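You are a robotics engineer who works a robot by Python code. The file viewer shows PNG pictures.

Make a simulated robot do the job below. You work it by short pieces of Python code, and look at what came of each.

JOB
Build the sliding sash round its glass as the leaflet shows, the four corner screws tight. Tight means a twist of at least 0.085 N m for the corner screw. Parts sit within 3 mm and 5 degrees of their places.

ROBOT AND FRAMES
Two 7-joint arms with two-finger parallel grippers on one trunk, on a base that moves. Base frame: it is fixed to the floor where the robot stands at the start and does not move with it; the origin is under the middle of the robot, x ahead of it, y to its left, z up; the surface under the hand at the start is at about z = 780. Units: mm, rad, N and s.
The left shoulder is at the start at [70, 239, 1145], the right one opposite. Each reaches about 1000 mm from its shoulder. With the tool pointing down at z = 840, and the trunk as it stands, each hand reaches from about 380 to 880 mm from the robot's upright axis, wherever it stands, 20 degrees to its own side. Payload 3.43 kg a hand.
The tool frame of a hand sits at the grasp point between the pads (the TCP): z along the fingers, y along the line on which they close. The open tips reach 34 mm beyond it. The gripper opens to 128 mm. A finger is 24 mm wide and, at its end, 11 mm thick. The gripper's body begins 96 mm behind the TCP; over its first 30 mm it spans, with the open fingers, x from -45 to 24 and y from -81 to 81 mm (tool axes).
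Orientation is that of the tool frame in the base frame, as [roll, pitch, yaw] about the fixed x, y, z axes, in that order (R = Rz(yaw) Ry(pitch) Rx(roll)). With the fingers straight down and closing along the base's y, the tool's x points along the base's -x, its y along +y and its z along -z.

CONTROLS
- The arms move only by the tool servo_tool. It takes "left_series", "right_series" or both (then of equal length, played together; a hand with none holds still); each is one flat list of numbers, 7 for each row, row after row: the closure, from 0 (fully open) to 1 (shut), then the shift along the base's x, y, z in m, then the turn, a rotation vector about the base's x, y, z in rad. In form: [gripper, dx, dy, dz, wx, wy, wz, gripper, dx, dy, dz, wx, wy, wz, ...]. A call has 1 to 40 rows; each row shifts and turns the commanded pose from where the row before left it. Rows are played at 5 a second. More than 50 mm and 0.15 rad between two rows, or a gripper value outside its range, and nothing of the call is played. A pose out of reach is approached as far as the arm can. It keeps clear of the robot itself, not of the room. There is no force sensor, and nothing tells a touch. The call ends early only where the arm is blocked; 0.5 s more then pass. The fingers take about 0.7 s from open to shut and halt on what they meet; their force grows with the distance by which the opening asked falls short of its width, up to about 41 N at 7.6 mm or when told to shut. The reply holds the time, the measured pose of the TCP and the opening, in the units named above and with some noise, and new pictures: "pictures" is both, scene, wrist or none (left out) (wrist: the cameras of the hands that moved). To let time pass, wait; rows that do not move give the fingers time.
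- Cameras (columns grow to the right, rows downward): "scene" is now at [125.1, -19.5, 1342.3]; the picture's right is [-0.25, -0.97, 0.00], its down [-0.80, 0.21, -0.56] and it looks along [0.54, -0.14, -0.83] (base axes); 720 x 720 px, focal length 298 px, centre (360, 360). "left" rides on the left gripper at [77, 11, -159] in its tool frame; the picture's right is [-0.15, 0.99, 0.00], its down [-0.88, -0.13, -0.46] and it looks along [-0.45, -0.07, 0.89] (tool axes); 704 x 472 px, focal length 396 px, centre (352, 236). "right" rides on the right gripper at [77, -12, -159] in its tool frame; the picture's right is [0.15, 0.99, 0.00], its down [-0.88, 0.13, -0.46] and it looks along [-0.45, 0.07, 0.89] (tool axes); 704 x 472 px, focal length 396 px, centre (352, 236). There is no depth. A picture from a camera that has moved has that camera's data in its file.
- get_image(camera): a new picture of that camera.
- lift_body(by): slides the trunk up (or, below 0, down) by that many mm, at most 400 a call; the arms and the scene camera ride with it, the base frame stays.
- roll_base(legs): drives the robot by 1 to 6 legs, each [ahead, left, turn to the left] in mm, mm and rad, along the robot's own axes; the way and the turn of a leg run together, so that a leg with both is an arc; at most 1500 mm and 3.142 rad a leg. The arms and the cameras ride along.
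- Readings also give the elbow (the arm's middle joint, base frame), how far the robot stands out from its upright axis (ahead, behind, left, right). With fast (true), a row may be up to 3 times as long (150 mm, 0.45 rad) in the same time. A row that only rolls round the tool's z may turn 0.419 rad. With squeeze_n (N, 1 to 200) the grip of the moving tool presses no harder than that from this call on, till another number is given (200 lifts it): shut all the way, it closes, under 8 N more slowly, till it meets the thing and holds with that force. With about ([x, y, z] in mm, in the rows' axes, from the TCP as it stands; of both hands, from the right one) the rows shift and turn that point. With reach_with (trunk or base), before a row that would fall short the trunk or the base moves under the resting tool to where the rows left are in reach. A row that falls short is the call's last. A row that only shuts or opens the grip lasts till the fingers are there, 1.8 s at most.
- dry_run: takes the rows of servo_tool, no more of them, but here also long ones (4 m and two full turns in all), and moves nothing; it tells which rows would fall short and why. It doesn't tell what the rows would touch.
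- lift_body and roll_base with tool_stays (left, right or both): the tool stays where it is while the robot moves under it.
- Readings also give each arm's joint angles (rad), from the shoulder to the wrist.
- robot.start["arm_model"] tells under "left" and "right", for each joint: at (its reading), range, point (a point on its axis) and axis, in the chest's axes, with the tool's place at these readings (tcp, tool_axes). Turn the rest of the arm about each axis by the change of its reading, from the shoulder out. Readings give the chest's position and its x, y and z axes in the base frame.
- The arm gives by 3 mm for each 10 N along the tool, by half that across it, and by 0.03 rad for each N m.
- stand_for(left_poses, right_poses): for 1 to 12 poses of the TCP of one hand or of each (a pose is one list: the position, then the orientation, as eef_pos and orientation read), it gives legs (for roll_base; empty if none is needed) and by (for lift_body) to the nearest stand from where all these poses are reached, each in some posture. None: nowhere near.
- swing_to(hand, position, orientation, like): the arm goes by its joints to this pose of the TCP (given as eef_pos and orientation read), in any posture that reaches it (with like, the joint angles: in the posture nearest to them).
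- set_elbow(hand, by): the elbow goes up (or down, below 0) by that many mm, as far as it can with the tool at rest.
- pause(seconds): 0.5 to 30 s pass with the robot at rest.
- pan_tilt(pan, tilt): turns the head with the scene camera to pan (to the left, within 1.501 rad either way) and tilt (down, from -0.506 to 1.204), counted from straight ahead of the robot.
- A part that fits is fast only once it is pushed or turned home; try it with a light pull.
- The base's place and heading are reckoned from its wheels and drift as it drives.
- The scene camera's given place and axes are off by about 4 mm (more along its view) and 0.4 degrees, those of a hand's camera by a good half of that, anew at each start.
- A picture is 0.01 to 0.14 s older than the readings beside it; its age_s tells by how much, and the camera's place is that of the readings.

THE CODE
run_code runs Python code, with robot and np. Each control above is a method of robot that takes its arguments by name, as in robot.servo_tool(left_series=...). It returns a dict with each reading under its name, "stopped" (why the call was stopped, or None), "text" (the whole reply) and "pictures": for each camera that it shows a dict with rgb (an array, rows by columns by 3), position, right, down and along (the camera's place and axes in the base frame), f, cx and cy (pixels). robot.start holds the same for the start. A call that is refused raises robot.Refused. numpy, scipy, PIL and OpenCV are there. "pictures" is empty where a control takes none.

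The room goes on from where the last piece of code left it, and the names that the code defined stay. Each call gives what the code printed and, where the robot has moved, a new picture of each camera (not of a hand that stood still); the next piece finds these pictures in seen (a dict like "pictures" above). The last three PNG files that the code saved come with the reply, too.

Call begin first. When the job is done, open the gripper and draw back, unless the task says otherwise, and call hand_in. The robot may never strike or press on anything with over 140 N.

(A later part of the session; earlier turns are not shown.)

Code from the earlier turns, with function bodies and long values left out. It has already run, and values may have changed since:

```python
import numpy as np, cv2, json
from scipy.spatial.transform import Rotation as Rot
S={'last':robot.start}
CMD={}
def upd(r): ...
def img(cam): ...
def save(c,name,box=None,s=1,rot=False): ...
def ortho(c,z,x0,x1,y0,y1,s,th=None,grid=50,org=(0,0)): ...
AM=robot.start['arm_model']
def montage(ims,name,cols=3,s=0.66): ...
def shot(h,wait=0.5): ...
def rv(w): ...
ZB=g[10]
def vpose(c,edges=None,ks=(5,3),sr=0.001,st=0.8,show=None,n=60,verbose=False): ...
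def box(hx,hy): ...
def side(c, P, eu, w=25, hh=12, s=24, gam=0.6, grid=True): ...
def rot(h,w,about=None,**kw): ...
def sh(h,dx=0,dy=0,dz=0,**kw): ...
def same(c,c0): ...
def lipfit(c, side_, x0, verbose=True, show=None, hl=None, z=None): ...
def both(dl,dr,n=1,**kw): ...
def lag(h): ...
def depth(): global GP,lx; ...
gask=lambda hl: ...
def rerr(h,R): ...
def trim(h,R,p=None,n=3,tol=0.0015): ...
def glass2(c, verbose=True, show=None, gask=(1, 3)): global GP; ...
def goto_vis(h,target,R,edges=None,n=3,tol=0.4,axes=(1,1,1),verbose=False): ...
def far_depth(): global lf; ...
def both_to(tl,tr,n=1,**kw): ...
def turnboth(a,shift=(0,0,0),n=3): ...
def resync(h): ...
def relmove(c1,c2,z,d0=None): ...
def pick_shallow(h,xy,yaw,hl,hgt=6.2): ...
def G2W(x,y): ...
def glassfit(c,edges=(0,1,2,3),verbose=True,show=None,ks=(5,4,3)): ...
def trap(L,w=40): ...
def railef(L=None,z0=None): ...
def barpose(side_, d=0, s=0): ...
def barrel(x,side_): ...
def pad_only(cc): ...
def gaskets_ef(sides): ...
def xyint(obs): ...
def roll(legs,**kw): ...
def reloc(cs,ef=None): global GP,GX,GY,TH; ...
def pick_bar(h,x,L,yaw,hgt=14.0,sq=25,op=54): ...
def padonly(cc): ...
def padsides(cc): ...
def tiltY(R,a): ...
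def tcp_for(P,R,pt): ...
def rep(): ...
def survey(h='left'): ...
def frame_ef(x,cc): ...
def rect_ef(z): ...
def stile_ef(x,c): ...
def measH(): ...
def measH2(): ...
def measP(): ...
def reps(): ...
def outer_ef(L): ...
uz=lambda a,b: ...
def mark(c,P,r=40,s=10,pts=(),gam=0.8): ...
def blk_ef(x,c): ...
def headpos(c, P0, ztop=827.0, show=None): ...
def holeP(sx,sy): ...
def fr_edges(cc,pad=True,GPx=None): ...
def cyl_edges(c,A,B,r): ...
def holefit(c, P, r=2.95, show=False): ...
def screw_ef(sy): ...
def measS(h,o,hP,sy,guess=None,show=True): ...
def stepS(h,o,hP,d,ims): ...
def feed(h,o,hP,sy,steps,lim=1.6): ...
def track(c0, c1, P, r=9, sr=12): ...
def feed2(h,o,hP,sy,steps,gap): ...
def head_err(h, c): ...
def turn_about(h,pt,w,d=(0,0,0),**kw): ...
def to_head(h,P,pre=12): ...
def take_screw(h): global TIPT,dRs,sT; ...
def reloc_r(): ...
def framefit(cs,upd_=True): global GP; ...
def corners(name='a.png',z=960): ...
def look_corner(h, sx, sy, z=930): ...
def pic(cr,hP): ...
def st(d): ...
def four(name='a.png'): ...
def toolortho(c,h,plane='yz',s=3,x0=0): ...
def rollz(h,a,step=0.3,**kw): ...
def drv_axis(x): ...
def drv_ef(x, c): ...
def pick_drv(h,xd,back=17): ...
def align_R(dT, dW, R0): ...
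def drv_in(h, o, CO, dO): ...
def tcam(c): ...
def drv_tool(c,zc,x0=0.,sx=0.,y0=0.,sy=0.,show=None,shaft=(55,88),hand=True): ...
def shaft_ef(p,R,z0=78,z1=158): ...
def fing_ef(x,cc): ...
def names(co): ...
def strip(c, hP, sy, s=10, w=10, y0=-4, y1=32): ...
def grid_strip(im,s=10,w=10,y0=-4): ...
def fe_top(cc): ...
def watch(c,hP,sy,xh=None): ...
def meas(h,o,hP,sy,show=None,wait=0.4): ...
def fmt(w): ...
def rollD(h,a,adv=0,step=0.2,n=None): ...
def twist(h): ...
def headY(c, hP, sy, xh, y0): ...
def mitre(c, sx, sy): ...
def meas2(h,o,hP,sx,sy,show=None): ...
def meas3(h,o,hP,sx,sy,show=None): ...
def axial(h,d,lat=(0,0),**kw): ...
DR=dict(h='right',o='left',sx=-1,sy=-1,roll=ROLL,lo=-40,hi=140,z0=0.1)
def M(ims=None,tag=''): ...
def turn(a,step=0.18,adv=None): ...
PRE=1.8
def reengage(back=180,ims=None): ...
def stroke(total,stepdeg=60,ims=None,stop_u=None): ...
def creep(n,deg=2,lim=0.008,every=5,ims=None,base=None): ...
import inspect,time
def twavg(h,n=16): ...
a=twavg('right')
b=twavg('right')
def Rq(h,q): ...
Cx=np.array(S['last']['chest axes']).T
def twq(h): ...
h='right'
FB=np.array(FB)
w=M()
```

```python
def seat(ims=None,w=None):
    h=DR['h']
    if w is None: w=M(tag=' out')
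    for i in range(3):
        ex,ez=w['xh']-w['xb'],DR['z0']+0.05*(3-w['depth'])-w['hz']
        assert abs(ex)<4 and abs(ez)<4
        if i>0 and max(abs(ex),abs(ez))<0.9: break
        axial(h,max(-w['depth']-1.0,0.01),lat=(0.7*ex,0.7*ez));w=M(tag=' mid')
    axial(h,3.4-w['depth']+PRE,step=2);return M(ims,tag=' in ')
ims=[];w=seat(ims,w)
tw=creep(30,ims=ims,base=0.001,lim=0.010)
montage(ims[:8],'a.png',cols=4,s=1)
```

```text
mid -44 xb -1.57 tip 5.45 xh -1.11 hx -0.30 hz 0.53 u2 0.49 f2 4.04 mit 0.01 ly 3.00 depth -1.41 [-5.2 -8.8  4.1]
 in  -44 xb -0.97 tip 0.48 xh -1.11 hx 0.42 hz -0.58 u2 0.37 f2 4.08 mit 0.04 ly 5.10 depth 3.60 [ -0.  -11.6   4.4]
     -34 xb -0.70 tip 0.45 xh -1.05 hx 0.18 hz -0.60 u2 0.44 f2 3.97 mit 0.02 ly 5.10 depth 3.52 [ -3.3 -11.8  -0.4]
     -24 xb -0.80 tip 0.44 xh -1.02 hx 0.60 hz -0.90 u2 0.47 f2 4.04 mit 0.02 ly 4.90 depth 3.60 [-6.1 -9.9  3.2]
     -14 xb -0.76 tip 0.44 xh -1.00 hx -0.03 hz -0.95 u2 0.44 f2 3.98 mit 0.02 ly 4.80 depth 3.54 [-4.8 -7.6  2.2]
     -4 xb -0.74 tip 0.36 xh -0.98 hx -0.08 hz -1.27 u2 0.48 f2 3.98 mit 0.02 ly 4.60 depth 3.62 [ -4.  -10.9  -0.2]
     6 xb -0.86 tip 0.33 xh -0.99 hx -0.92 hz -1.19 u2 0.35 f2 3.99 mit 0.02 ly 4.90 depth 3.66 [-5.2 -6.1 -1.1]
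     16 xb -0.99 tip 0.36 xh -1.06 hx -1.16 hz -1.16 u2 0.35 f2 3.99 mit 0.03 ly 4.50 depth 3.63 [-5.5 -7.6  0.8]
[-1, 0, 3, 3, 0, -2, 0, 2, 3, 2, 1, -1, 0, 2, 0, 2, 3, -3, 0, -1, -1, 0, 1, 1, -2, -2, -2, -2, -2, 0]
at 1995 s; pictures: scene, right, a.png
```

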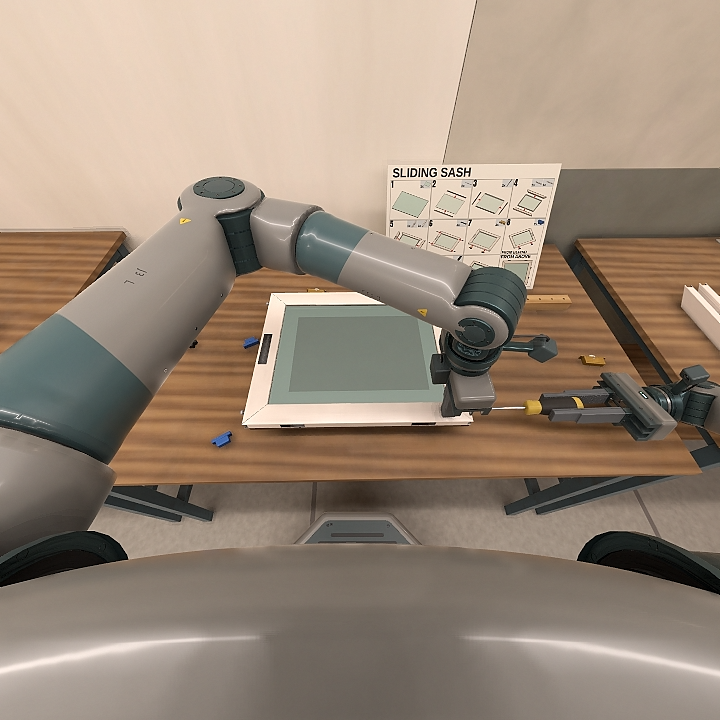

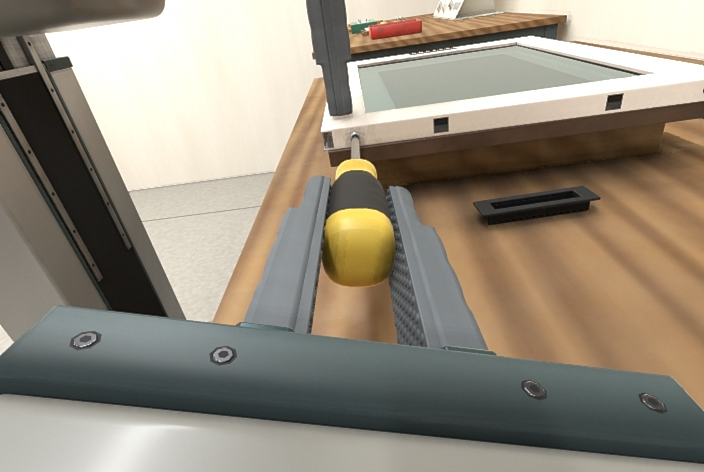

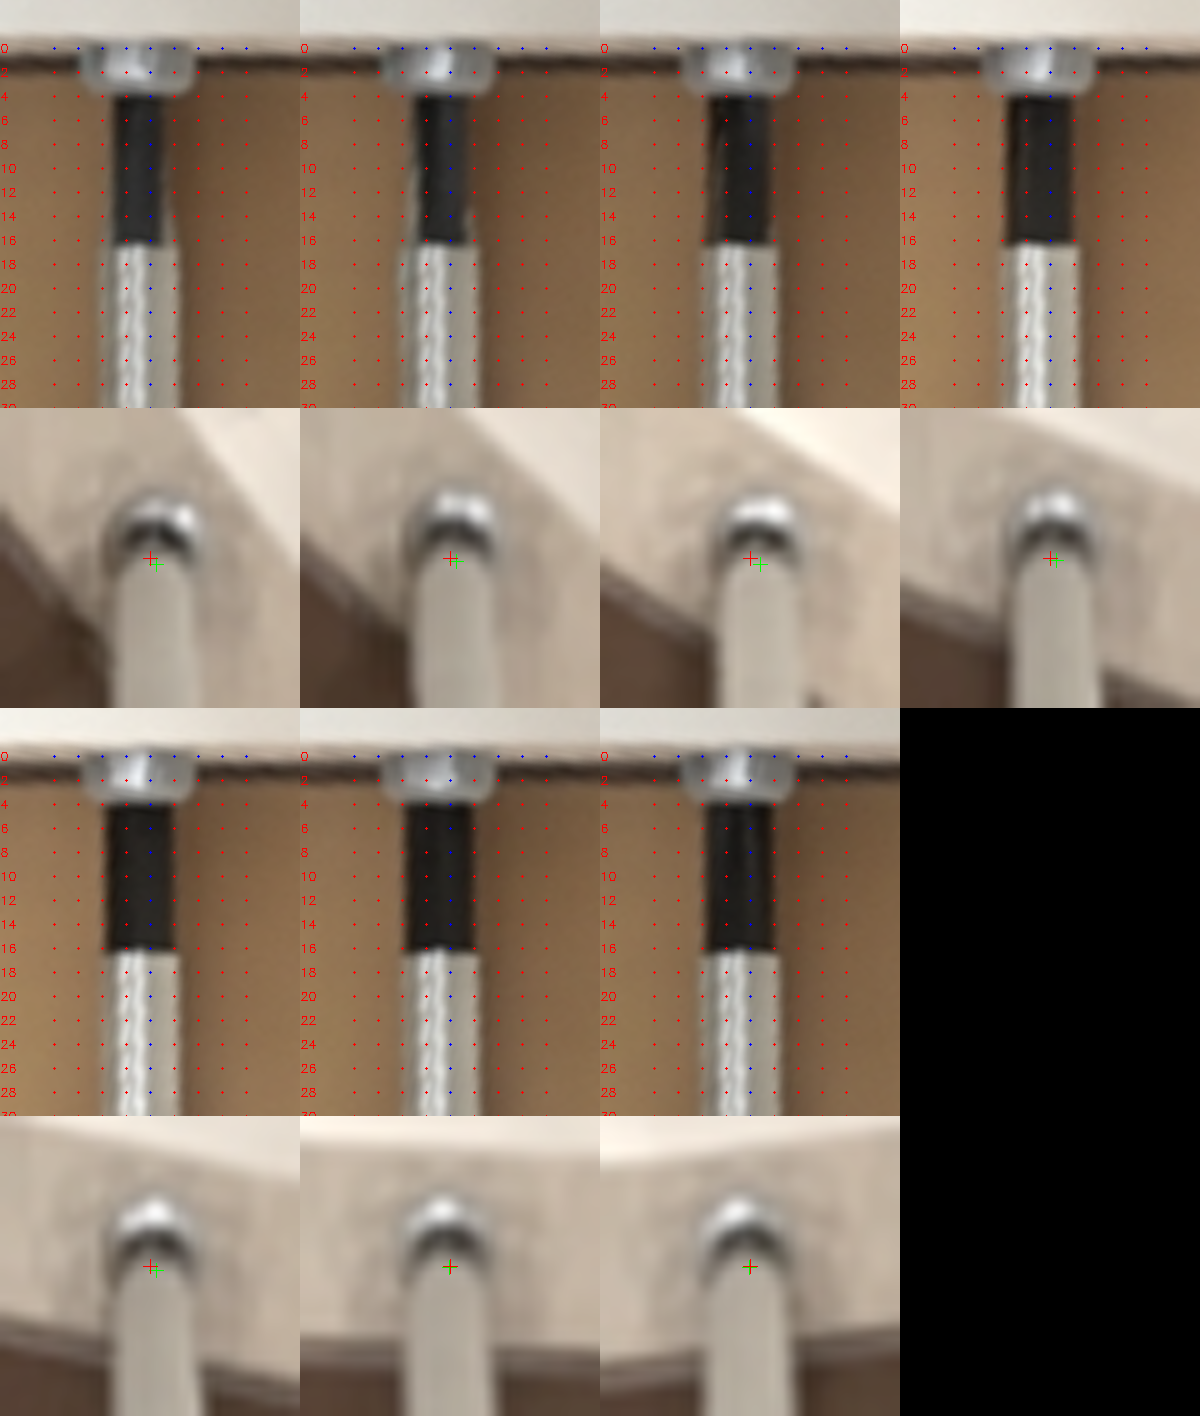

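```python
def headprof(c=None):
    o=DR['o'];c=vpose(shot(o,0),fe_top) if c is None else c
    return strip(c,holeP(DR['sx'],DR['sy']),DR['sy'],s=12,w=7,y0=0.5,y1=3.5)
def creep2(n,deg=3,lim=10,base=1.0,kym=None):
    h=DR['h'];L=[]
    for i in range(n):
        if DR['roll']+deg>DR['hi']+0.01: print('end of stroke');break
        turn(deg,adv=0);L.append((DR['roll'],twist(h)[2]*1000,twq(h),S['last'][h+'_opening']))
        if kym is not None: kym.append(headprof())
        if base-L[-1][1]>lim: print('lag');break
    L=np.array(L);print(L[:,0].tolist());print(L[:,1].round(0).astype(int).tolist());print(L[:,2].round(0).astype(int).tolist());print(L[:,3].tolist());return L
kym=[];L=creep2(24,kym=kym);ims=[];w=M(ims)
save(np.vstack(kym),'a.png',s=1.5)
```

```text
[19.0, 22.0, 25.0, 28.0, 31.0, 34.0, 37.0, 40.0, 43.0, 46.0, 49.0, 52.0, 55.0, 58.0, 61.0, 64.0, 67.0, 70.0, 73.0, 76.0, 79.0, 82.0, 85.0, 88.0]
[0, -2, -2, -2, -2, -5, -3, 2, 0, -1, -6, -3, -6, -5, -5, -5, -7, -6, -1, -5, -4, -7, -6, -4]
[-3, -8, -7, -7, -10, -9, -8, -3, -4, -7, -10, -10, -8, -10, -7, -7, -11, -10, -6, -9, -8, -10, -10, -7]
[28.3, 28.3, 28.3, 28.3, 28.3, 28.3, 28.3, 28.3, 28.3, 28.3, 28.3, 28.3, 28.3, 28.3, 28.3, 28.3, 28.3, 28.3, 28.3, 28.3, 28.3, 28.3, 28.3, 28.3]
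 88 xb -0.75 tip 0.40 xh -1.06 hx -5.80 hz -0.85 u2 0.38 f2 3.87 mit 0.03 ly 3.60 depth 3.47 [-5.  -3.9 -1.3]
at 2009 s; pictures: scene, right, a.png
```

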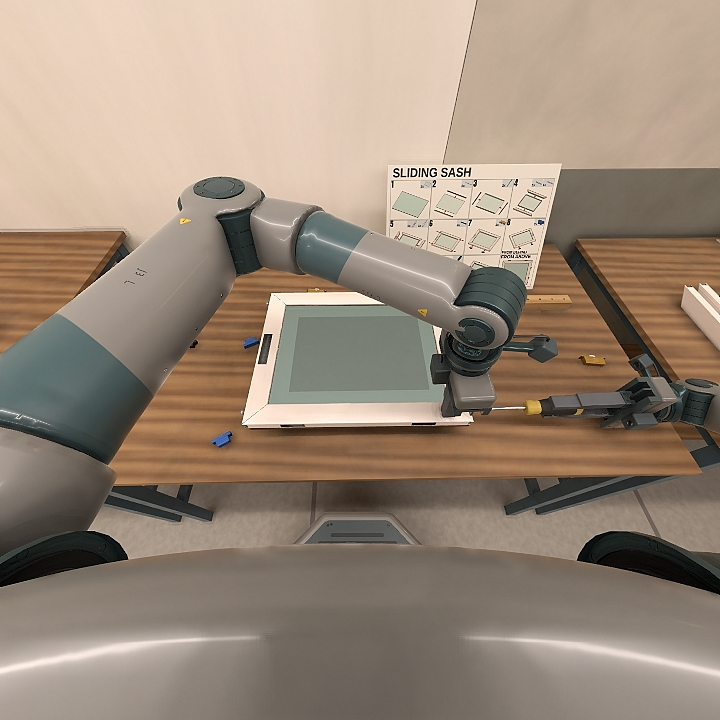

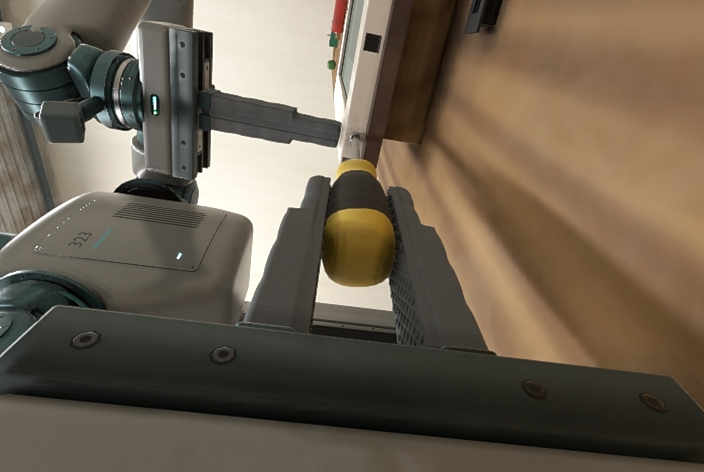

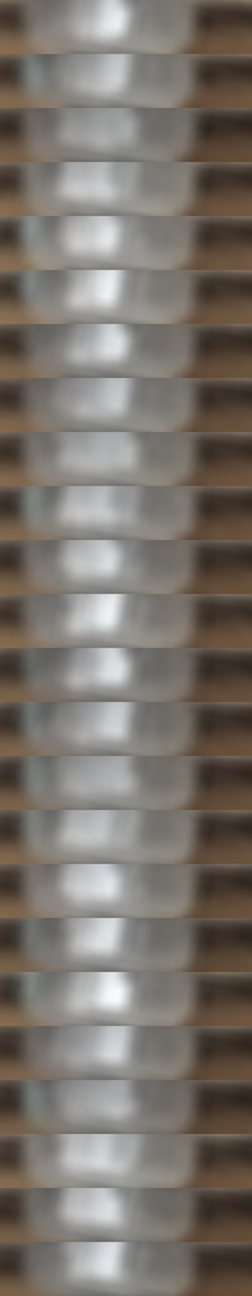

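```python
h='right';r0=DR['roll'];runs=[];kym=[]
for rep in range(3):
    turn(-8,adv=0);L=[(DR['roll']-r0,twist(h)[2]*1000,twq(h))]
    if rep==0: kym.append(headprof())
    for i in range(11):
        turn(1,adv=0);L.append((DR['roll']-r0,twist(h)[2]*1000,twq(h)))
        if rep==0: kym.append(headprof())
    r0=DR['roll'];runs.append(L)
runs=np.array(runs);print(runs[0,:,0]);print(runs[:,:,1].round(0));print(runs[:,:,2].round(0));print(runs.mean(0)[:,1:].T.round(1))
w=M();save(np.vstack(kym),'a.png',s=1.5)
```

```text
[-8. -7. -6. -5. -4. -3. -2. -1.  0.  1.  2.  3.]
[[-4. -3. -3. -2. -3. -2. -2. -1. -5. -4. -6. -6.]
 [-1. -4. -1. -2. -0. -6. -7. -5. -5. -6. -5. -6.]
 [-2. -4. -2. -2. -1. -2. -3. -3. -2. -5. -3. -3.]]
[[ -6.  -8.  -8.  -7.  -8.  -8.  -6.  -5.  -6. -10.  -8. -11.]
 [ -5.  -7.  -4.  -5.  -2. -12. -11. -11. -10. -10. -10.  -9.]
 [ -8.  -7.  -7.  -5.  -6.  -4.  -8.  -7.  -8.  -8.  -7.  -6.]]
[[-2.3 -3.7 -2.1 -1.8 -1.3 -3.4 -3.9 -3.  -3.8 -4.9 -4.7 -5.1]
 [-6.3 -7.3 -6.4 -5.5 -5.1 -7.8 -8.3 -7.7 -8.3 -9.1 -8.2 -8.7]]
 97 xb -0.83 tip 0.36 xh -0.99 hx 5.10 hz -0.84 u2 0.28 f2 3.95 mit 0.05 ly 4.00 depth 3.59 [-3.7 -6.7 -3.4]
at 2029 s; pictures: scene, right, a.png
```

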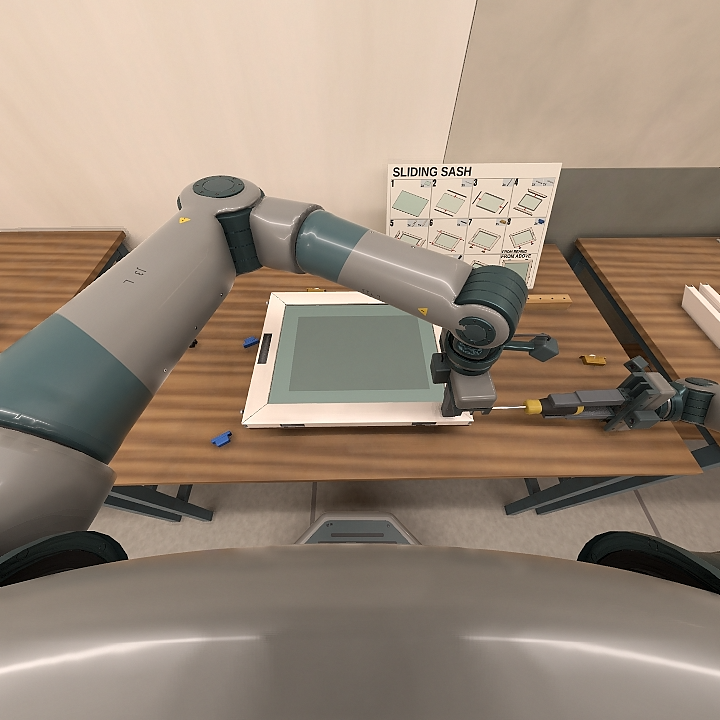

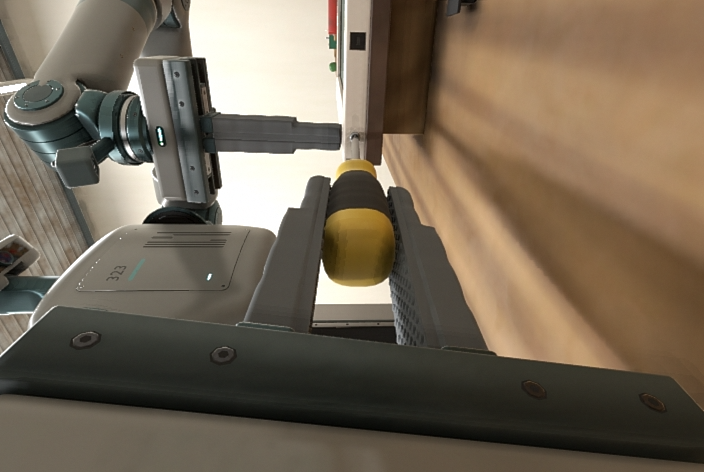

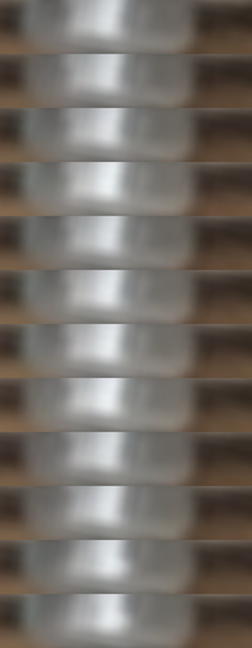

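```python
def gshot(h):
    c=shot(h,0.5);c['g']=cv2.GaussianBlur(cv2.cvtColor(c['rgb'],cv2.COLOR_RGB2GRAY),(0,0),0.8);return c
def flow(c0,c1,pts=None):
    if pts is None:
        m=(c0['mask']>0).astype(np.uint8)
        if m[-5,352]==1: m=1-m
        m=cv2.erode(m,np.ones((25,25),np.uint8));m[120:,290:425]=0;m[:14]=0;m[:,:14]=0;m[:,-14:]=0
        pts=cv2.goodFeaturesToTrack(c0['g'],250,0.01,7,mask=m,blockSize=7)
    g0=c0['g'];g1=np.clip(c1['g']*(g0.mean()/c1['g'].mean()),0,255).astype(np.uint8)
    p1,st,_=cv2.calcOpticalFlowPyrLK(g0,g1,pts,None,winSize=(17,17),maxLevel=2,criteria=(3,60,0.001))
    return pts,(p1-pts)[:,0],st[:,0]>0
def dang(cA,cB,cRef,dref):
    # turn of cB against cA about the tool axis (mrad); cRef is cA turned by dref mrad
    pts,b,s1=flow(cA,cRef);_,f,s2=flow(cA,cB,pts);ok=s1&s2
    x=(pts[ok,0,0]-352)/396;y=(pts[ok,0,1]-236)/396
    def rotf(w): return 0.396*np.stack([x*y*w[0]-(1+x*x)*w[1]+y*w[2],(1+y*y)*w[0]-x*y*w[1]-x*w[2]],1).ravel()
    A=np.stack([b[ok].ravel()/dref,rotf([0,1,0]),rotf([0.89,0,0.46])],1);v=f[ok].ravel();w=np.ones(len(v))
    for it in range(8):
        s=np.linalg.lstsq(A*w[:,None],v*w,rcond=None)[0];r=v-A@s;w=1/np.sqrt(1+(r/0.08)**2)
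    return s
h='right';r0=DR['roll'];F1={};B1={};F2={}
for i in range(12): turn(1,adv=0);F1[i+1]=gshot(h)
for i in range(11,-1,-1): turn(-1,adv=0);B1[i]=gshot(h)
for i in range(12): turn(1,adv=0);F2[i+1]=gshot(h)
for i in range(1,12):
    print(i-12,dang(F1[i],B1[i],F1[i+1],17.45).round(2),dang(F1[i],F2[i],F1[i+1],17.45).round(2))
print(dang(F1[12],F2[12],F1[11],-17.45).round(2))
pts,_,_=flow(F1[1],F1[2]);im=F1[1]['rgb'].copy()
for q in pts[:,0]: cv2.circle(im,(int(q[0]),int(q[1])),2,(255,0,0),-1)
save(im,'a.png')
```

```text
-11 [0.85 0.18 1.52] [-0.82 -1.12 -1.36]
-10 [1.17 0.64 1.17] [-3.65  0.11  0.61]
-9 [0.06 0.5  1.18] [-1.4  -0.49 -0.47]
-8 [1.08 0.7  0.31] [-2.79  0.18  0.46]
-7 [-0.59  0.29  0.95] [ 0.47 -0.48 -1.22]
-6 [ 2.17 -0.57 -1.35] [-3.7   0.19  1.04]
-5 [-1.19 -0.41  1.26] [-2.5  -0.03  0.45]
-4 [-0.05 -0.18 -0.08] [-1.71  0.17  0.22]
-3 [-3.27 -0.04 -0.02] [-6.19  0.61 -0.11]
-2 [ 5.16  0.07 -0.62] [1.86 0.13 1.23]
-1 [ 3.14 -0.12  0.38] [ 3.01 -0.25 -0.92]
[-0.14  0.77  1.26]
at 2066 s; pictures: scene, right, a.png
```

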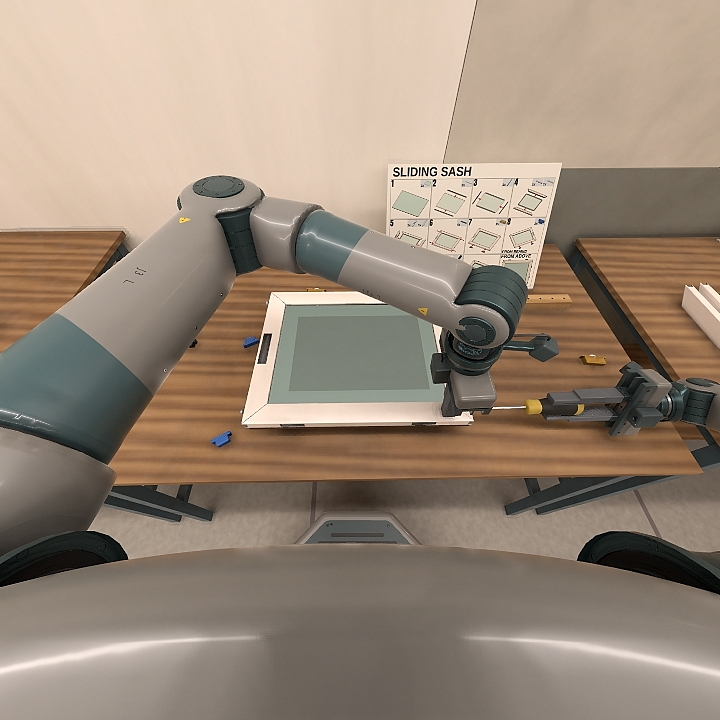

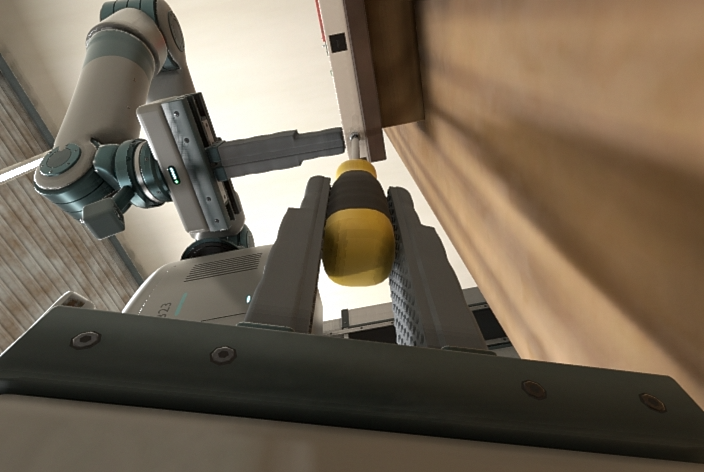

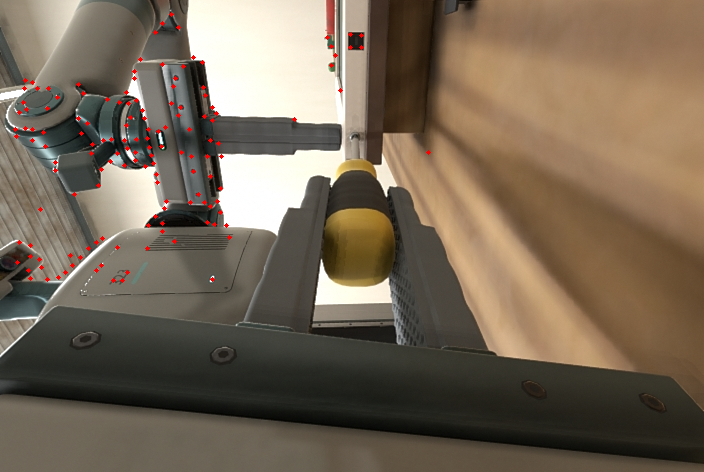

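```python
c=vpose(shot('left'),fe_top,verbose=2);P=G2W(-150,-195)
im=ortho(c,ZB+18,P[0]-30,P[0]+30,P[1]-35,P[1]+25,14,grid=10)
save(im,'a.png');save(c,'b.png',s=1.5)
s=img('scene');save(s,'c.png',box=(225,275,485,445),s=4)
```

```text
vis tcp [ 284.43 -176.77  893.78] cmd [ 284.6 -176.2  889.5] d [ 0.38 -0.72  2.18] [-0.4 -0.9  3.9] [(0, 38, -0.08), (3, 4, 0.01), (8, 42, 0.06)]
at 2067 s; pictures: scene, a.png, b.png, c.png
```

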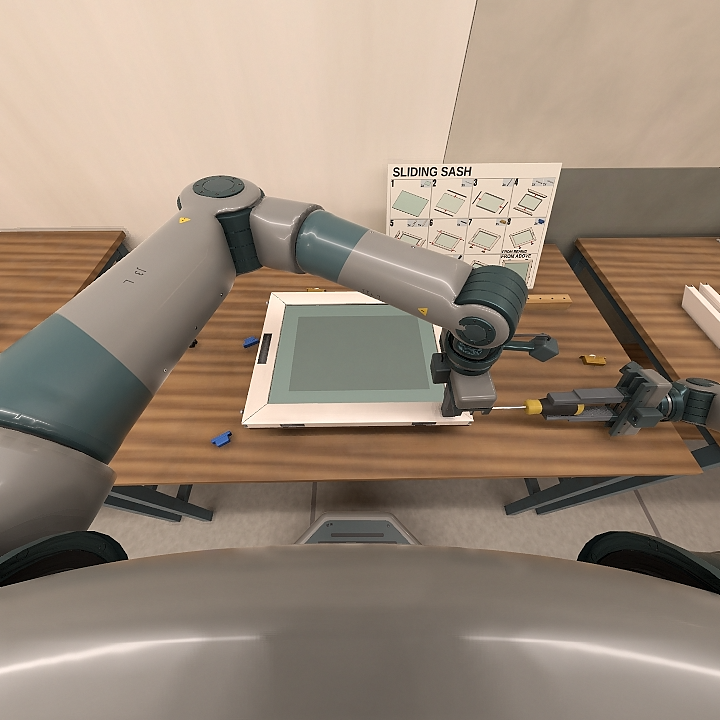

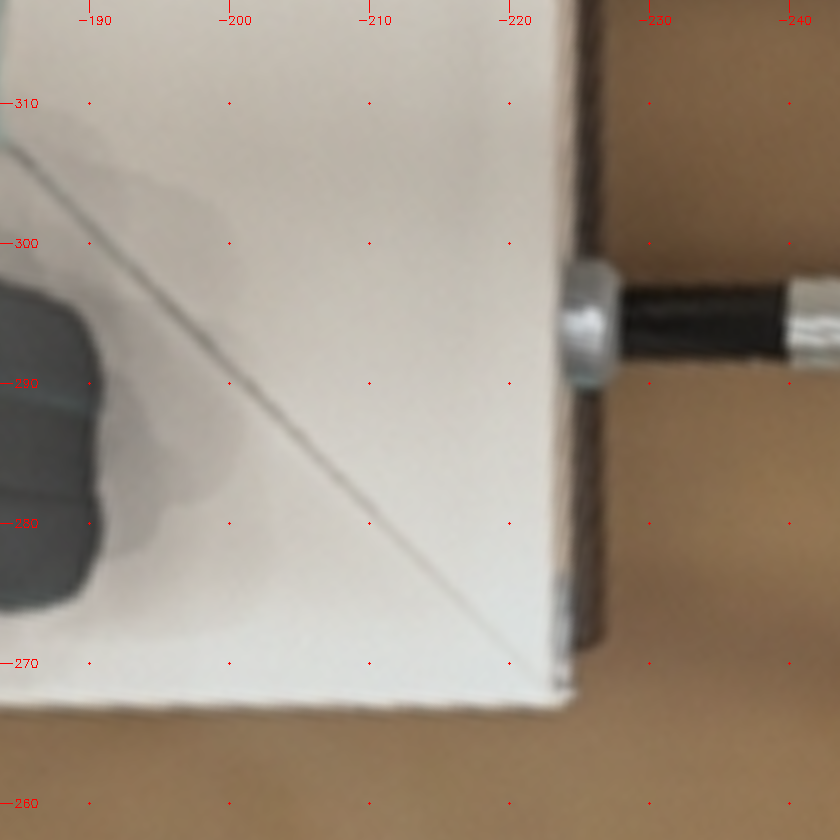

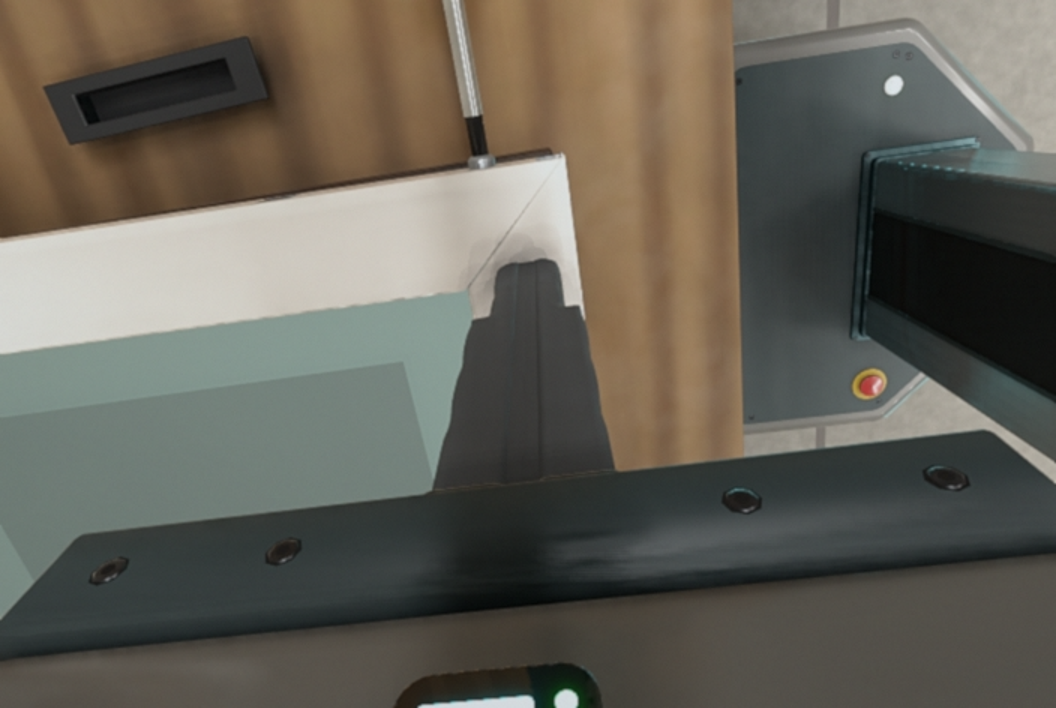

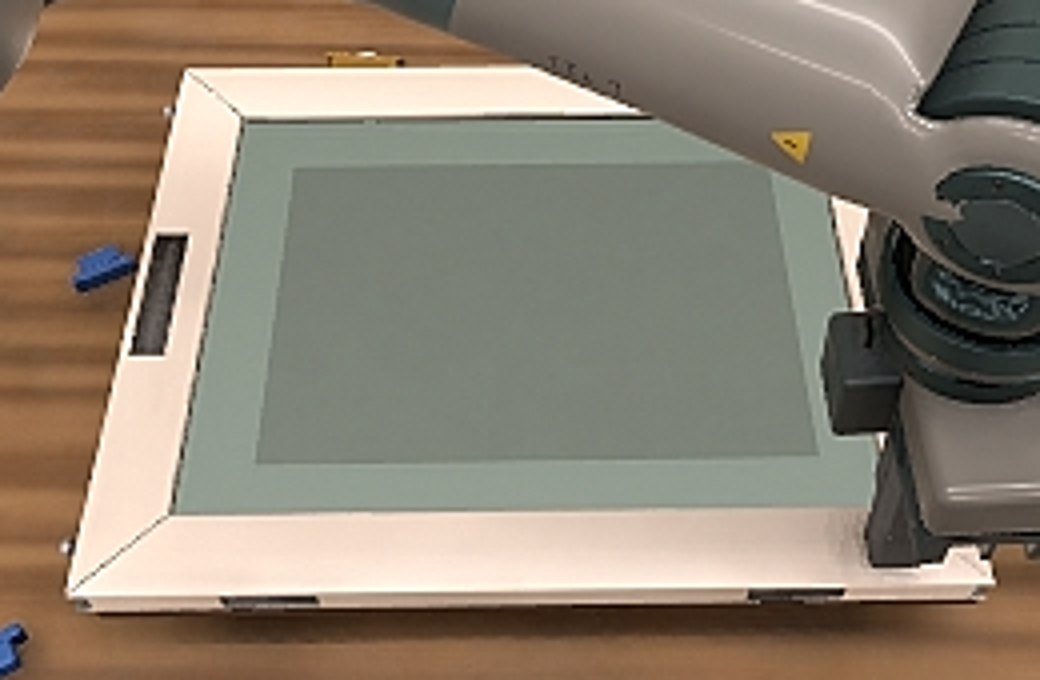

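```python
def slow(a,n=8):
    rollD(DR['h'],np.radians(a),adv=0,n=n);DR['roll']+=a
h='right';RUN=[]
turn(-10,adv=0)
for rep in range(3):
    d={}
    for i in range(5):
        slow(1);d[i]=gshot(h);d[i]['tw']=twist(h)[2]*1000
    RUN.append(d)
    turn(-5,adv=0)
for i in range(4):
    print(i,[dang(RUN[0][i],RUN[k][i],RUN[0][i+1],17.45).round(2).tolist() for k in (1,2)],[round(RUN[k][i]['tw'],1) for k in range(3)])
c1=gshot(h);c2=gshot(h);upd(robot.pause(seconds=3));c3=gshot(h)
print('static',dang(c1,c2,RUN[0][0],17.45).round(2),dang(c1,c3,RUN[0][0],17.45).round(2))
```

```text
0 [[5.99, -0.42, 0.18], [4.2, -1.61, -0.26]] [np.float64(-5.6), np.float64(1.4), np.float64(-1.4)]
1 [[-2.53, -0.56, -0.0], [4.6, -0.1, -0.19]] [np.float64(-5.0), np.float64(-8.8), np.float64(0.0)]
2 [[-3.49, 0.13, 1.37], [-4.0, -0.15, -0.13]] [np.float64(-2.6), np.float64(-6.2), np.float64(-8.4)]
3 [[-3.14, -0.07, 0.99], [-3.97, -0.38, -0.06]] [np.float64(-1.8), np.float64(-4.6), np.float64(-5.8)]
static [ 0.14  0.01 -0.08] [ 0.1  -0.05 -0.05]
at 2107 s; pictures: scene, right
```

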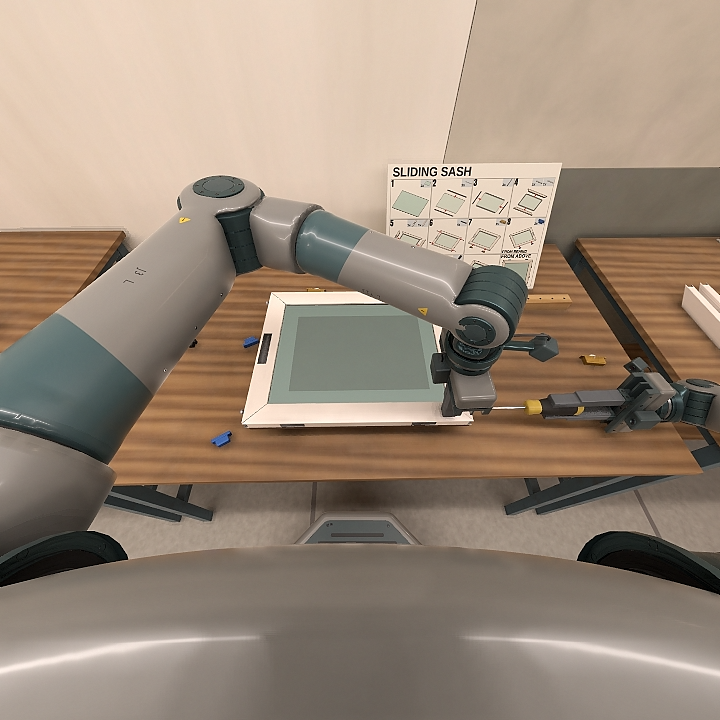

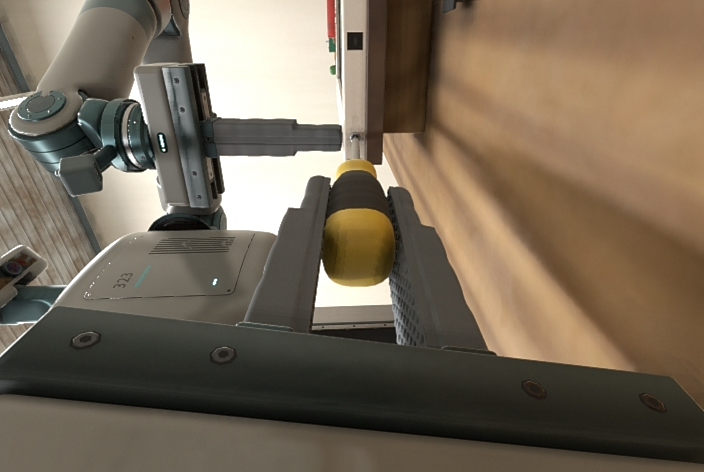

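```python
turn(6,adv=0)
L=creep2(30,deg=2,lim=11,base=-3);w=M()
if DR['roll']>=138:
    ims=[];w=reengage(ims=ims)
    L=creep2(45,deg=2,lim=11,base=-3);w=M(ims)
    montage(ims,'a.png',cols=2,s=1)
```

```text
end of stroke
[107.0, 109.0, 111.0, 113.0, 115.0, 117.0, 119.0, 121.0, 123.0, 125.0, 127.0, 129.0, 131.0, 133.0, 135.0, 137.0, 139.0]
[-9, -7, -7, -7, -5, -8, -8, -7, -8, -8, -8, -7, -9, -12, -13, -9, -11]
[-13, -10, -11, -11, -10, -9, -12, -12, -13, -11, -12, -9, -16, -16, -16, -15, -17]
[28.3, 28.3, 28.3, 28.3, 28.3, 28.3, 28.3, 28.3, 28.3, 28.3, 28.3, 28.3, 28.3, 28.3, 28.3, 28.3, 28.3]
 139 xb -0.84 tip 0.33 xh -0.93 hx -3.58 hz 1.27 u2 0.37 f2 3.98 mit 0.05 ly 3.10 depth 3.65 [ -3.   -2.6 -11. ]
 out -41 xb -1.58 tip 6.88 xh -1.04 hx -1.04 hz 1.53 u2 0.39 f2 4.06 mit 0.02 ly 1.80 depth -2.82 [-5.2 -0.6 -4.7]
 mid -41 xb -0.88 tip 5.44 xh -1.01 hx -0.33 hz 1.19 u2 0.38 f2 4.05 mit 0.02 ly 3.10 depth -1.39 [-5.2 -0.6 -4.7]
 in  -41 xb -0.95 tip 0.41 xh -0.92 hx -0.04 hz -0.35 u2 0.35 f2 3.97 mit 0.02 ly 4.60 depth 3.56 [-1.2 -3.3 -4.5]
[-39.0, -37.0, -35.0, -33.0, -31.0, -29.0, -27.0, -25.0, -23.0, -21.0, -19.0, -17.0, -15.0, -13.0, -11.0, -9.0, -7.0, -5.0, -3.0, -1.0, 1.0, 3.0, 5.0, 7.0, 9.0, 11.0, 13.0, 15.0, 17.0, 19.0, 21.0, 23.0, 25.0, 27.0, 29.0, 31.0, 33.0, 35.0, 37.0, 39.0, 41.0, 43.0, 45.0, 47.0, 49.0]
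[-7, -8, -6, -8, -6, -7, -6, -8, -9, -6, -5, -6, -8, -6, -5, -11, -10, -8, -6, -12, -11, -8, -10, -7, -9, -9, -9, -10, -9, -11, -10, -7, -8, -12, -12, -12, -8, -11, -9, -8, -10, -11, -10, -9, -11]
[-12, -11, -9, -11, -12, -11, -11, -13, -13, -12, -11, -10, -11, -10, -10, -14, -13, -12, -13, -16, -16, -11, -13, -12, -14, -14, -13, -12, -13, -14, -13, -10, -10, -16, -15, -16, -15, -15, -13, -11, -15, -12, -15, -12, -17]
[28.3, 28.3, 28.3, 28.3, 28.3, 28.3, 28.3, 28.3, 28.3, 28.3, 28.3, 28.3, 28.3, 28.3, 28.3, 28.3, 28.3, 28.3, 28.3, 28.3, 28.3, 28.3, 28.3, 28.3, 28.3, 28.3, 28.3, 28.3, 28.3, 28.3, 28.3, 28.3, 28.3, 28.3, 28.3, 28.3, 28.3, 28.3, 28.3, 28.3, 28.3, 28.3, 28.3, 28.3, 28.3]
 49 xb -1.08 tip 0.43 xh -0.70 hx -2.26 hz -1.12 u2 0.41 f2 3.91 mit -0.03 ly 3.10 depth 3.48 [ -1.1  -2.5 -10.7]
at 2149 s; pictures: scene, right, a.png
```

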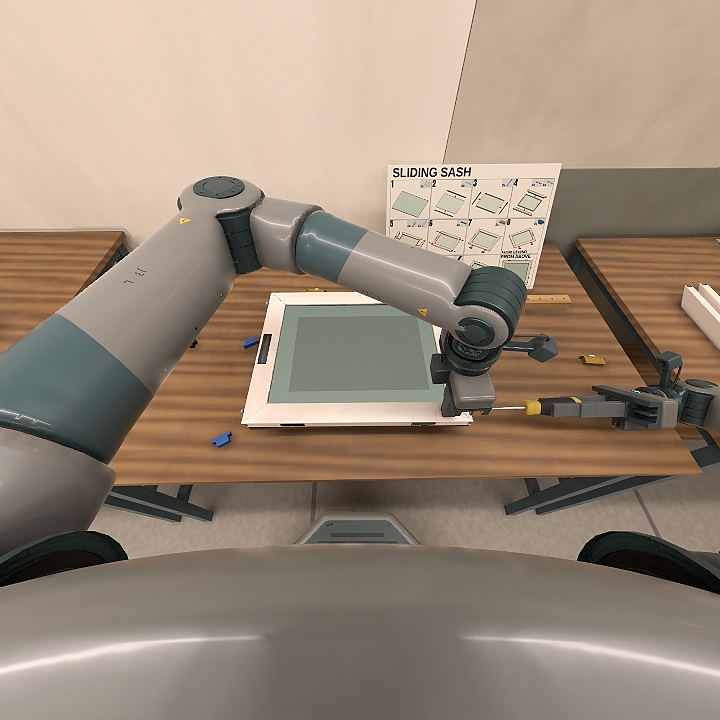

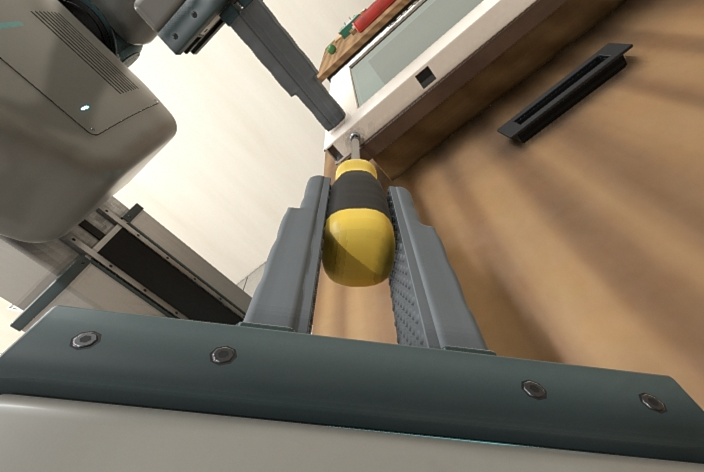

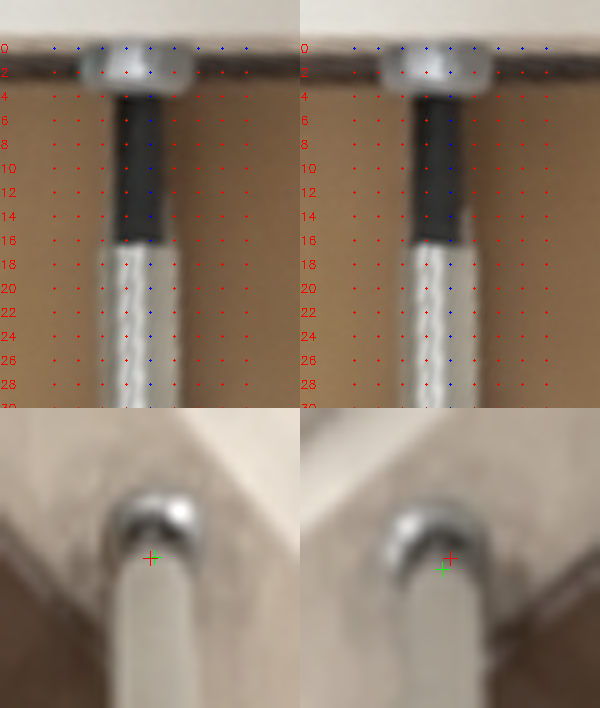

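```python
def torq(n=20,inc=1.0,back=8):
    h=DR['h'];A=[];B=[]
    for i in range(n):
        if DR['roll']+inc>DR['hi']: break
        turn(-back,adv=0);turn(3,adv=0);A.append(twist(h)[2]*1000)
        turn(back-6+inc,adv=0);turn(3,adv=0);B.append(twist(h)[2]*1000)
    A=np.array(A);B=np.array(B);d=A-B
    print('A',A.round(0).astype(int).tolist());print('B',B.round(0).astype(int).tolist())
    print('roll',DR['roll'],'lag %.2f +- %.2f mrad -> %.3f Nm'%(d.mean(),d.std()/np.sqrt(len(d)),d.mean()/30));return d
t0=time.time();d=torq(24);w=M();print(time.time()-t0)
```

```text
A [-10, -9, -8, -7, -12, -8, -9, -12, -8, -15, -9, -12, -14, -12, -10, -10, -12, -10, -15, -18, -14, -10, -17, -15]
B [-10, -10, -11, -14, -10, -12, -13, -10, -13, -15, -11, -11, -10, -16, -11, -9, -13, -13, -12, -17, -17, -20, -17, -15]
roll 73.0 lag 1.35 +- 0.64 mrad -> 0.045 Nm
 73.0 xb -1.14 tip 0.39 xh -0.78 hx -2.67 hz -1.17 u2 0.45 f2 3.98 mit -0.03 ly 4.50 depth 3.59 [ -3.   -5.4 -15. ]
210.0866734981537
at 2210 s; pictures: scene, right
```

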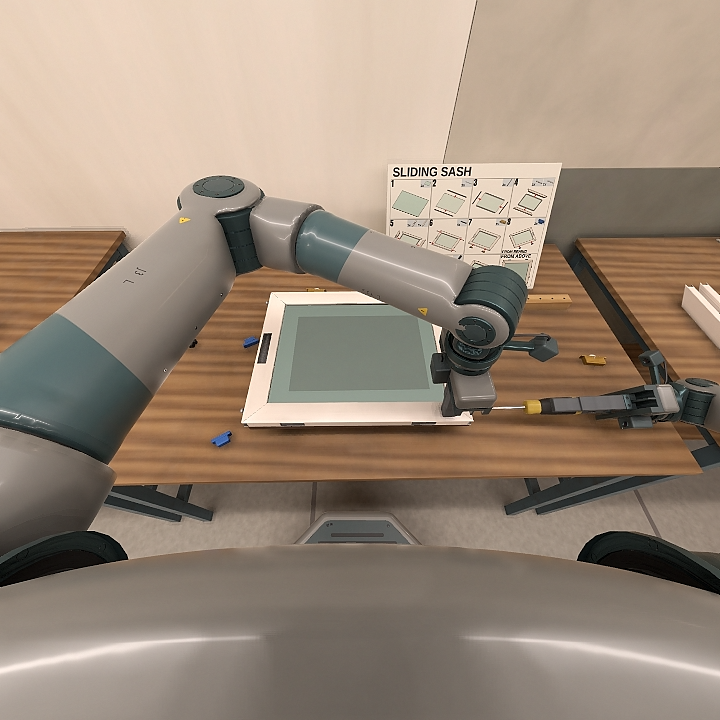

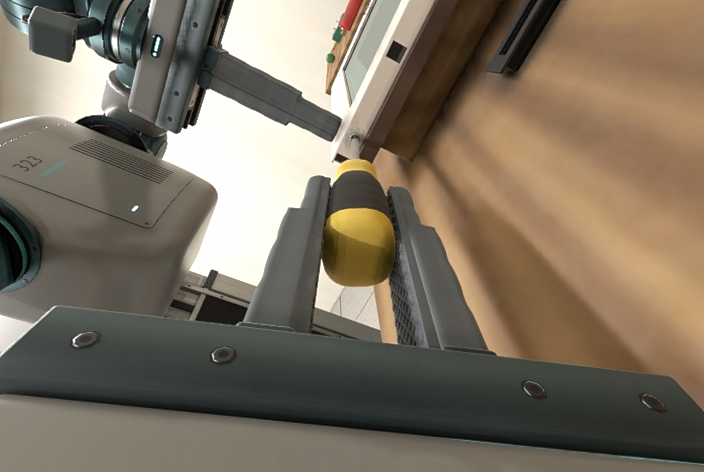

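```python
def torq2(n=12,s=1.5,lim=14):
    h=DR['h'];A=[];B=[]
    for i in range(n):
        if DR['roll']+4*s>DR['hi']+0.01: break
        turn(-9,adv=0);a=[];b=[]
        for k in range(3): turn(s,adv=0);a.append(twist(h)[2]*1000)
        turn(9-2*s,adv=0)
        for k in range(3):
            turn(s,adv=0);b.append(twist(h)[2]*1000)
            if np.mean(a)-b[-1]>lim: break
        A.append(np.mean(a));B.append(np.mean(b))
        if np.mean(a)-b[-1]>lim: print('STALL',a,b);break
    A=np.array(A);B=np.array(B);d=A-B;d2=(A[1:]+A[:-1])/2-B[:-1] if len(A)>1 else d
    print('A',A.round(1).tolist());print('B',B.round(1).tolist())
    print('roll',DR['roll'],'lag %.2f +- %.2f (detrended %.2f) mrad -> %.3f Nm'%(d.mean(),d.std()/np.sqrt(len(d)),d2.mean(),d2.mean()/30));return d
def run(n,deg=3,lim=11):
    h=DR['h'];L=[]
    for i in range(n):
        if DR['roll']+deg>DR['hi']+0.01: break
        turn(deg,adv=0);L.append(twist(h)[2]*1000)
        if len(L)>1 and np.median(L[-9:-1])-L[-1]>lim: print('STALL');break
    print(DR['roll'],np.round(L).astype(int).tolist());return L
t0=time.time()
L=run(30);w=M()
if DR['roll']>=137:
    ims=[];w=reengage(ims=ims);L=run(6)
    d=torq2(14);w=M(ims);montage(ims,'a.png',cols=2,s=1)
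print(time.time()-t0)
```

```text
139.0 [-18, -16, -19, -19, -17, -16, -17, -18, -18, -16, -17, -13, -17, -14, -20, -19, -18, -17, -19, -21, -19, -18]
 139.0 xb -0.97 tip 0.46 xh -0.50 hx -4.80 hz -0.87 u2 0.40 f2 3.91 mit 0.03 ly 4.50 depth 3.45 [ -3.7  -5.6 -15.2]
 out -41.0 xb 0.76 tip 6.35 xh -1.11 hx 1.58 hz 1.36 u2 0.56 f2 4.17 mit -0.01 ly 2.90 depth -2.18 [-12.   -4.4 -11.5]
 mid -41.0 xb -1.11 tip 4.85 xh -0.90 hx 0.12 hz 0.03 u2 0.66 f2 4.31 mit 0.02 ly 2.90 depth -0.54 [-12.   -4.4 -11.5]
 in  -41.0 xb -0.84 tip 0.66 xh -1.05 hx -0.06 hz 0.27 u2 0.52 f2 4.06 mit 0.01 ly 3.90 depth 3.40 [-13.2  -3.6  -9.5]
-23.0 [-19, -20, -20, -22, -17, -17]
STALL [np.float64(-11.1), np.float64(-11.4), np.float64(-11.0)] [np.float64(-25.3)]
A [-20.3, -18.5, -18.2, -12.1, -19.6, -15.0, -12.7, -13.1, -11.3, -11.2]
B [-21.0, -15.4, -15.2, -14.4, -14.2, -17.9, -17.1, -12.3, -17.4, -25.3]
roll 34.0 lag 1.81 +- 1.69 (detrended 0.95) mrad -> 0.032 Nm
 34.0 xb -1.13 tip 0.68 xh -0.56 hx -2.02 hz -1.02 u2 0.46 f2 4.07 mit 0.01 ly 3.00 depth 3.39 [ -5.5   4.5 -24.2]
277.34629368782043
at 2283 s; pictures: scene, right, a.png
```

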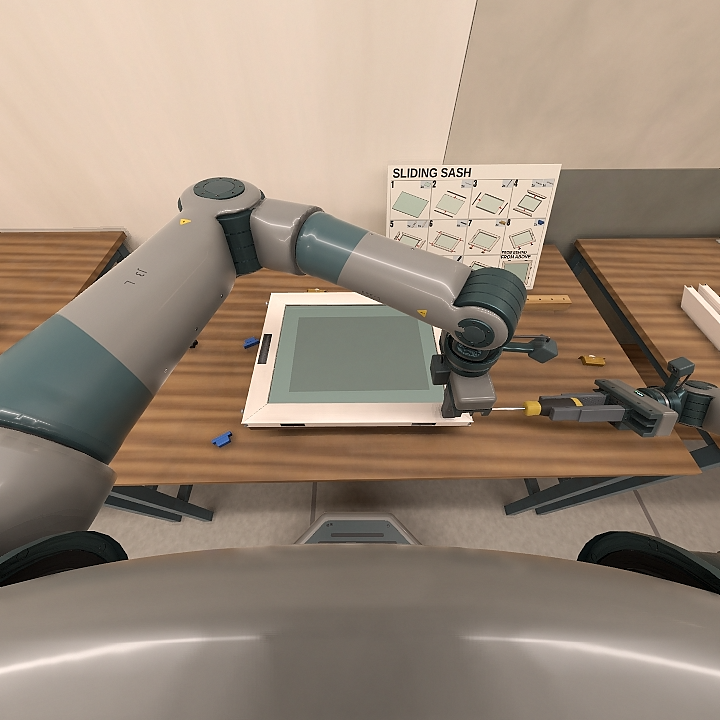

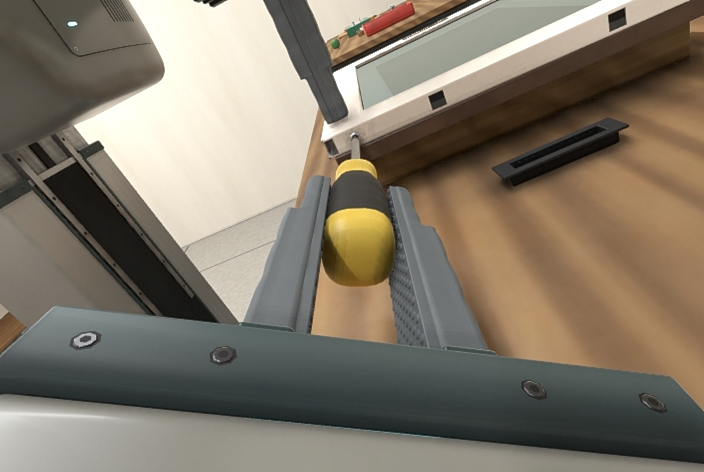

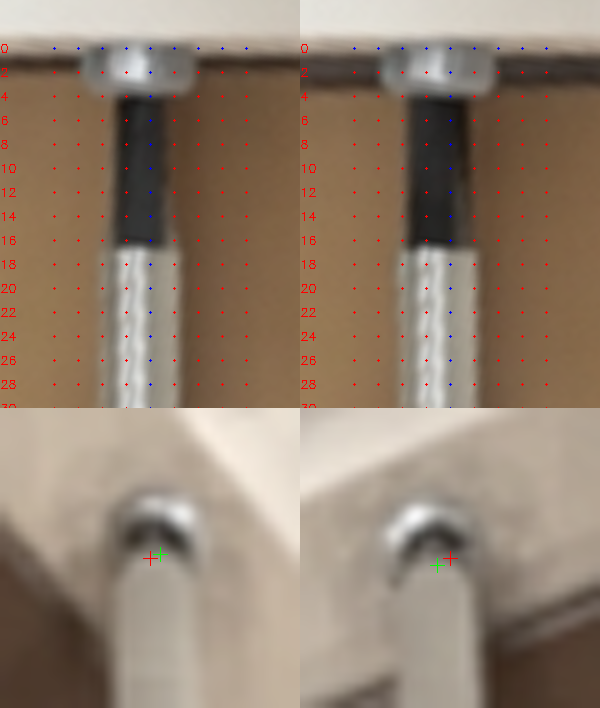

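```python
print(S['last']['chest position'],S['last']['chest axes'],S['last']['robot x, y, heading'],S['last']['right_joint angles'])
kym=[headprof()]
for i in range(4):
    turn(0.5,adv=0);t=twist('right')*1000;print(DR['roll'],t,S['last']['right_opening'],S['last']['chest axes'][2],S['last']['right_joint angles']);kym.append(headprof())
    if t[2]<-34: break
save(np.vstack(kym),'a.png',s=2)
```

```text
[-68.6, 11.3, 1167.8] [[0.9702, -0.2424, -0.0022], [0.2424, 0.9702, 0.0025], [0.0015, -0.003, 1.0]] [-71.3, 12.5, -0.241] [0.134, 1.408, -0.812, 1.655, -0.157, 1.34, -1.656]
34.5 [ -1.9   5.4 -24.8] 28.6 [0.0017, -0.0031, 1.0] [0.138, 1.405, -0.812, 1.653, -0.159, 1.346, -1.646]
35.0 [ -6.6   3.  -29.7] 28.6 [0.0015, -0.0028, 1.0] [0.136, 1.41, -0.812, 1.656, -0.157, 1.34, -1.641]
35.5 [  0.9   0.2 -27.6] 28.6 [0.0016, -0.003, 1.0] [0.145, 1.401, -0.813, 1.648, -0.169, 1.353, -1.623]
36.0 [ -1.8   0.6 -27.3] 28.6 [0.0016, -0.003, 1.0] [0.141, 1.407, -0.813, 1.651, -0.164, 1.347, -1.618]
at 2290 s; pictures: scene, a.png
```

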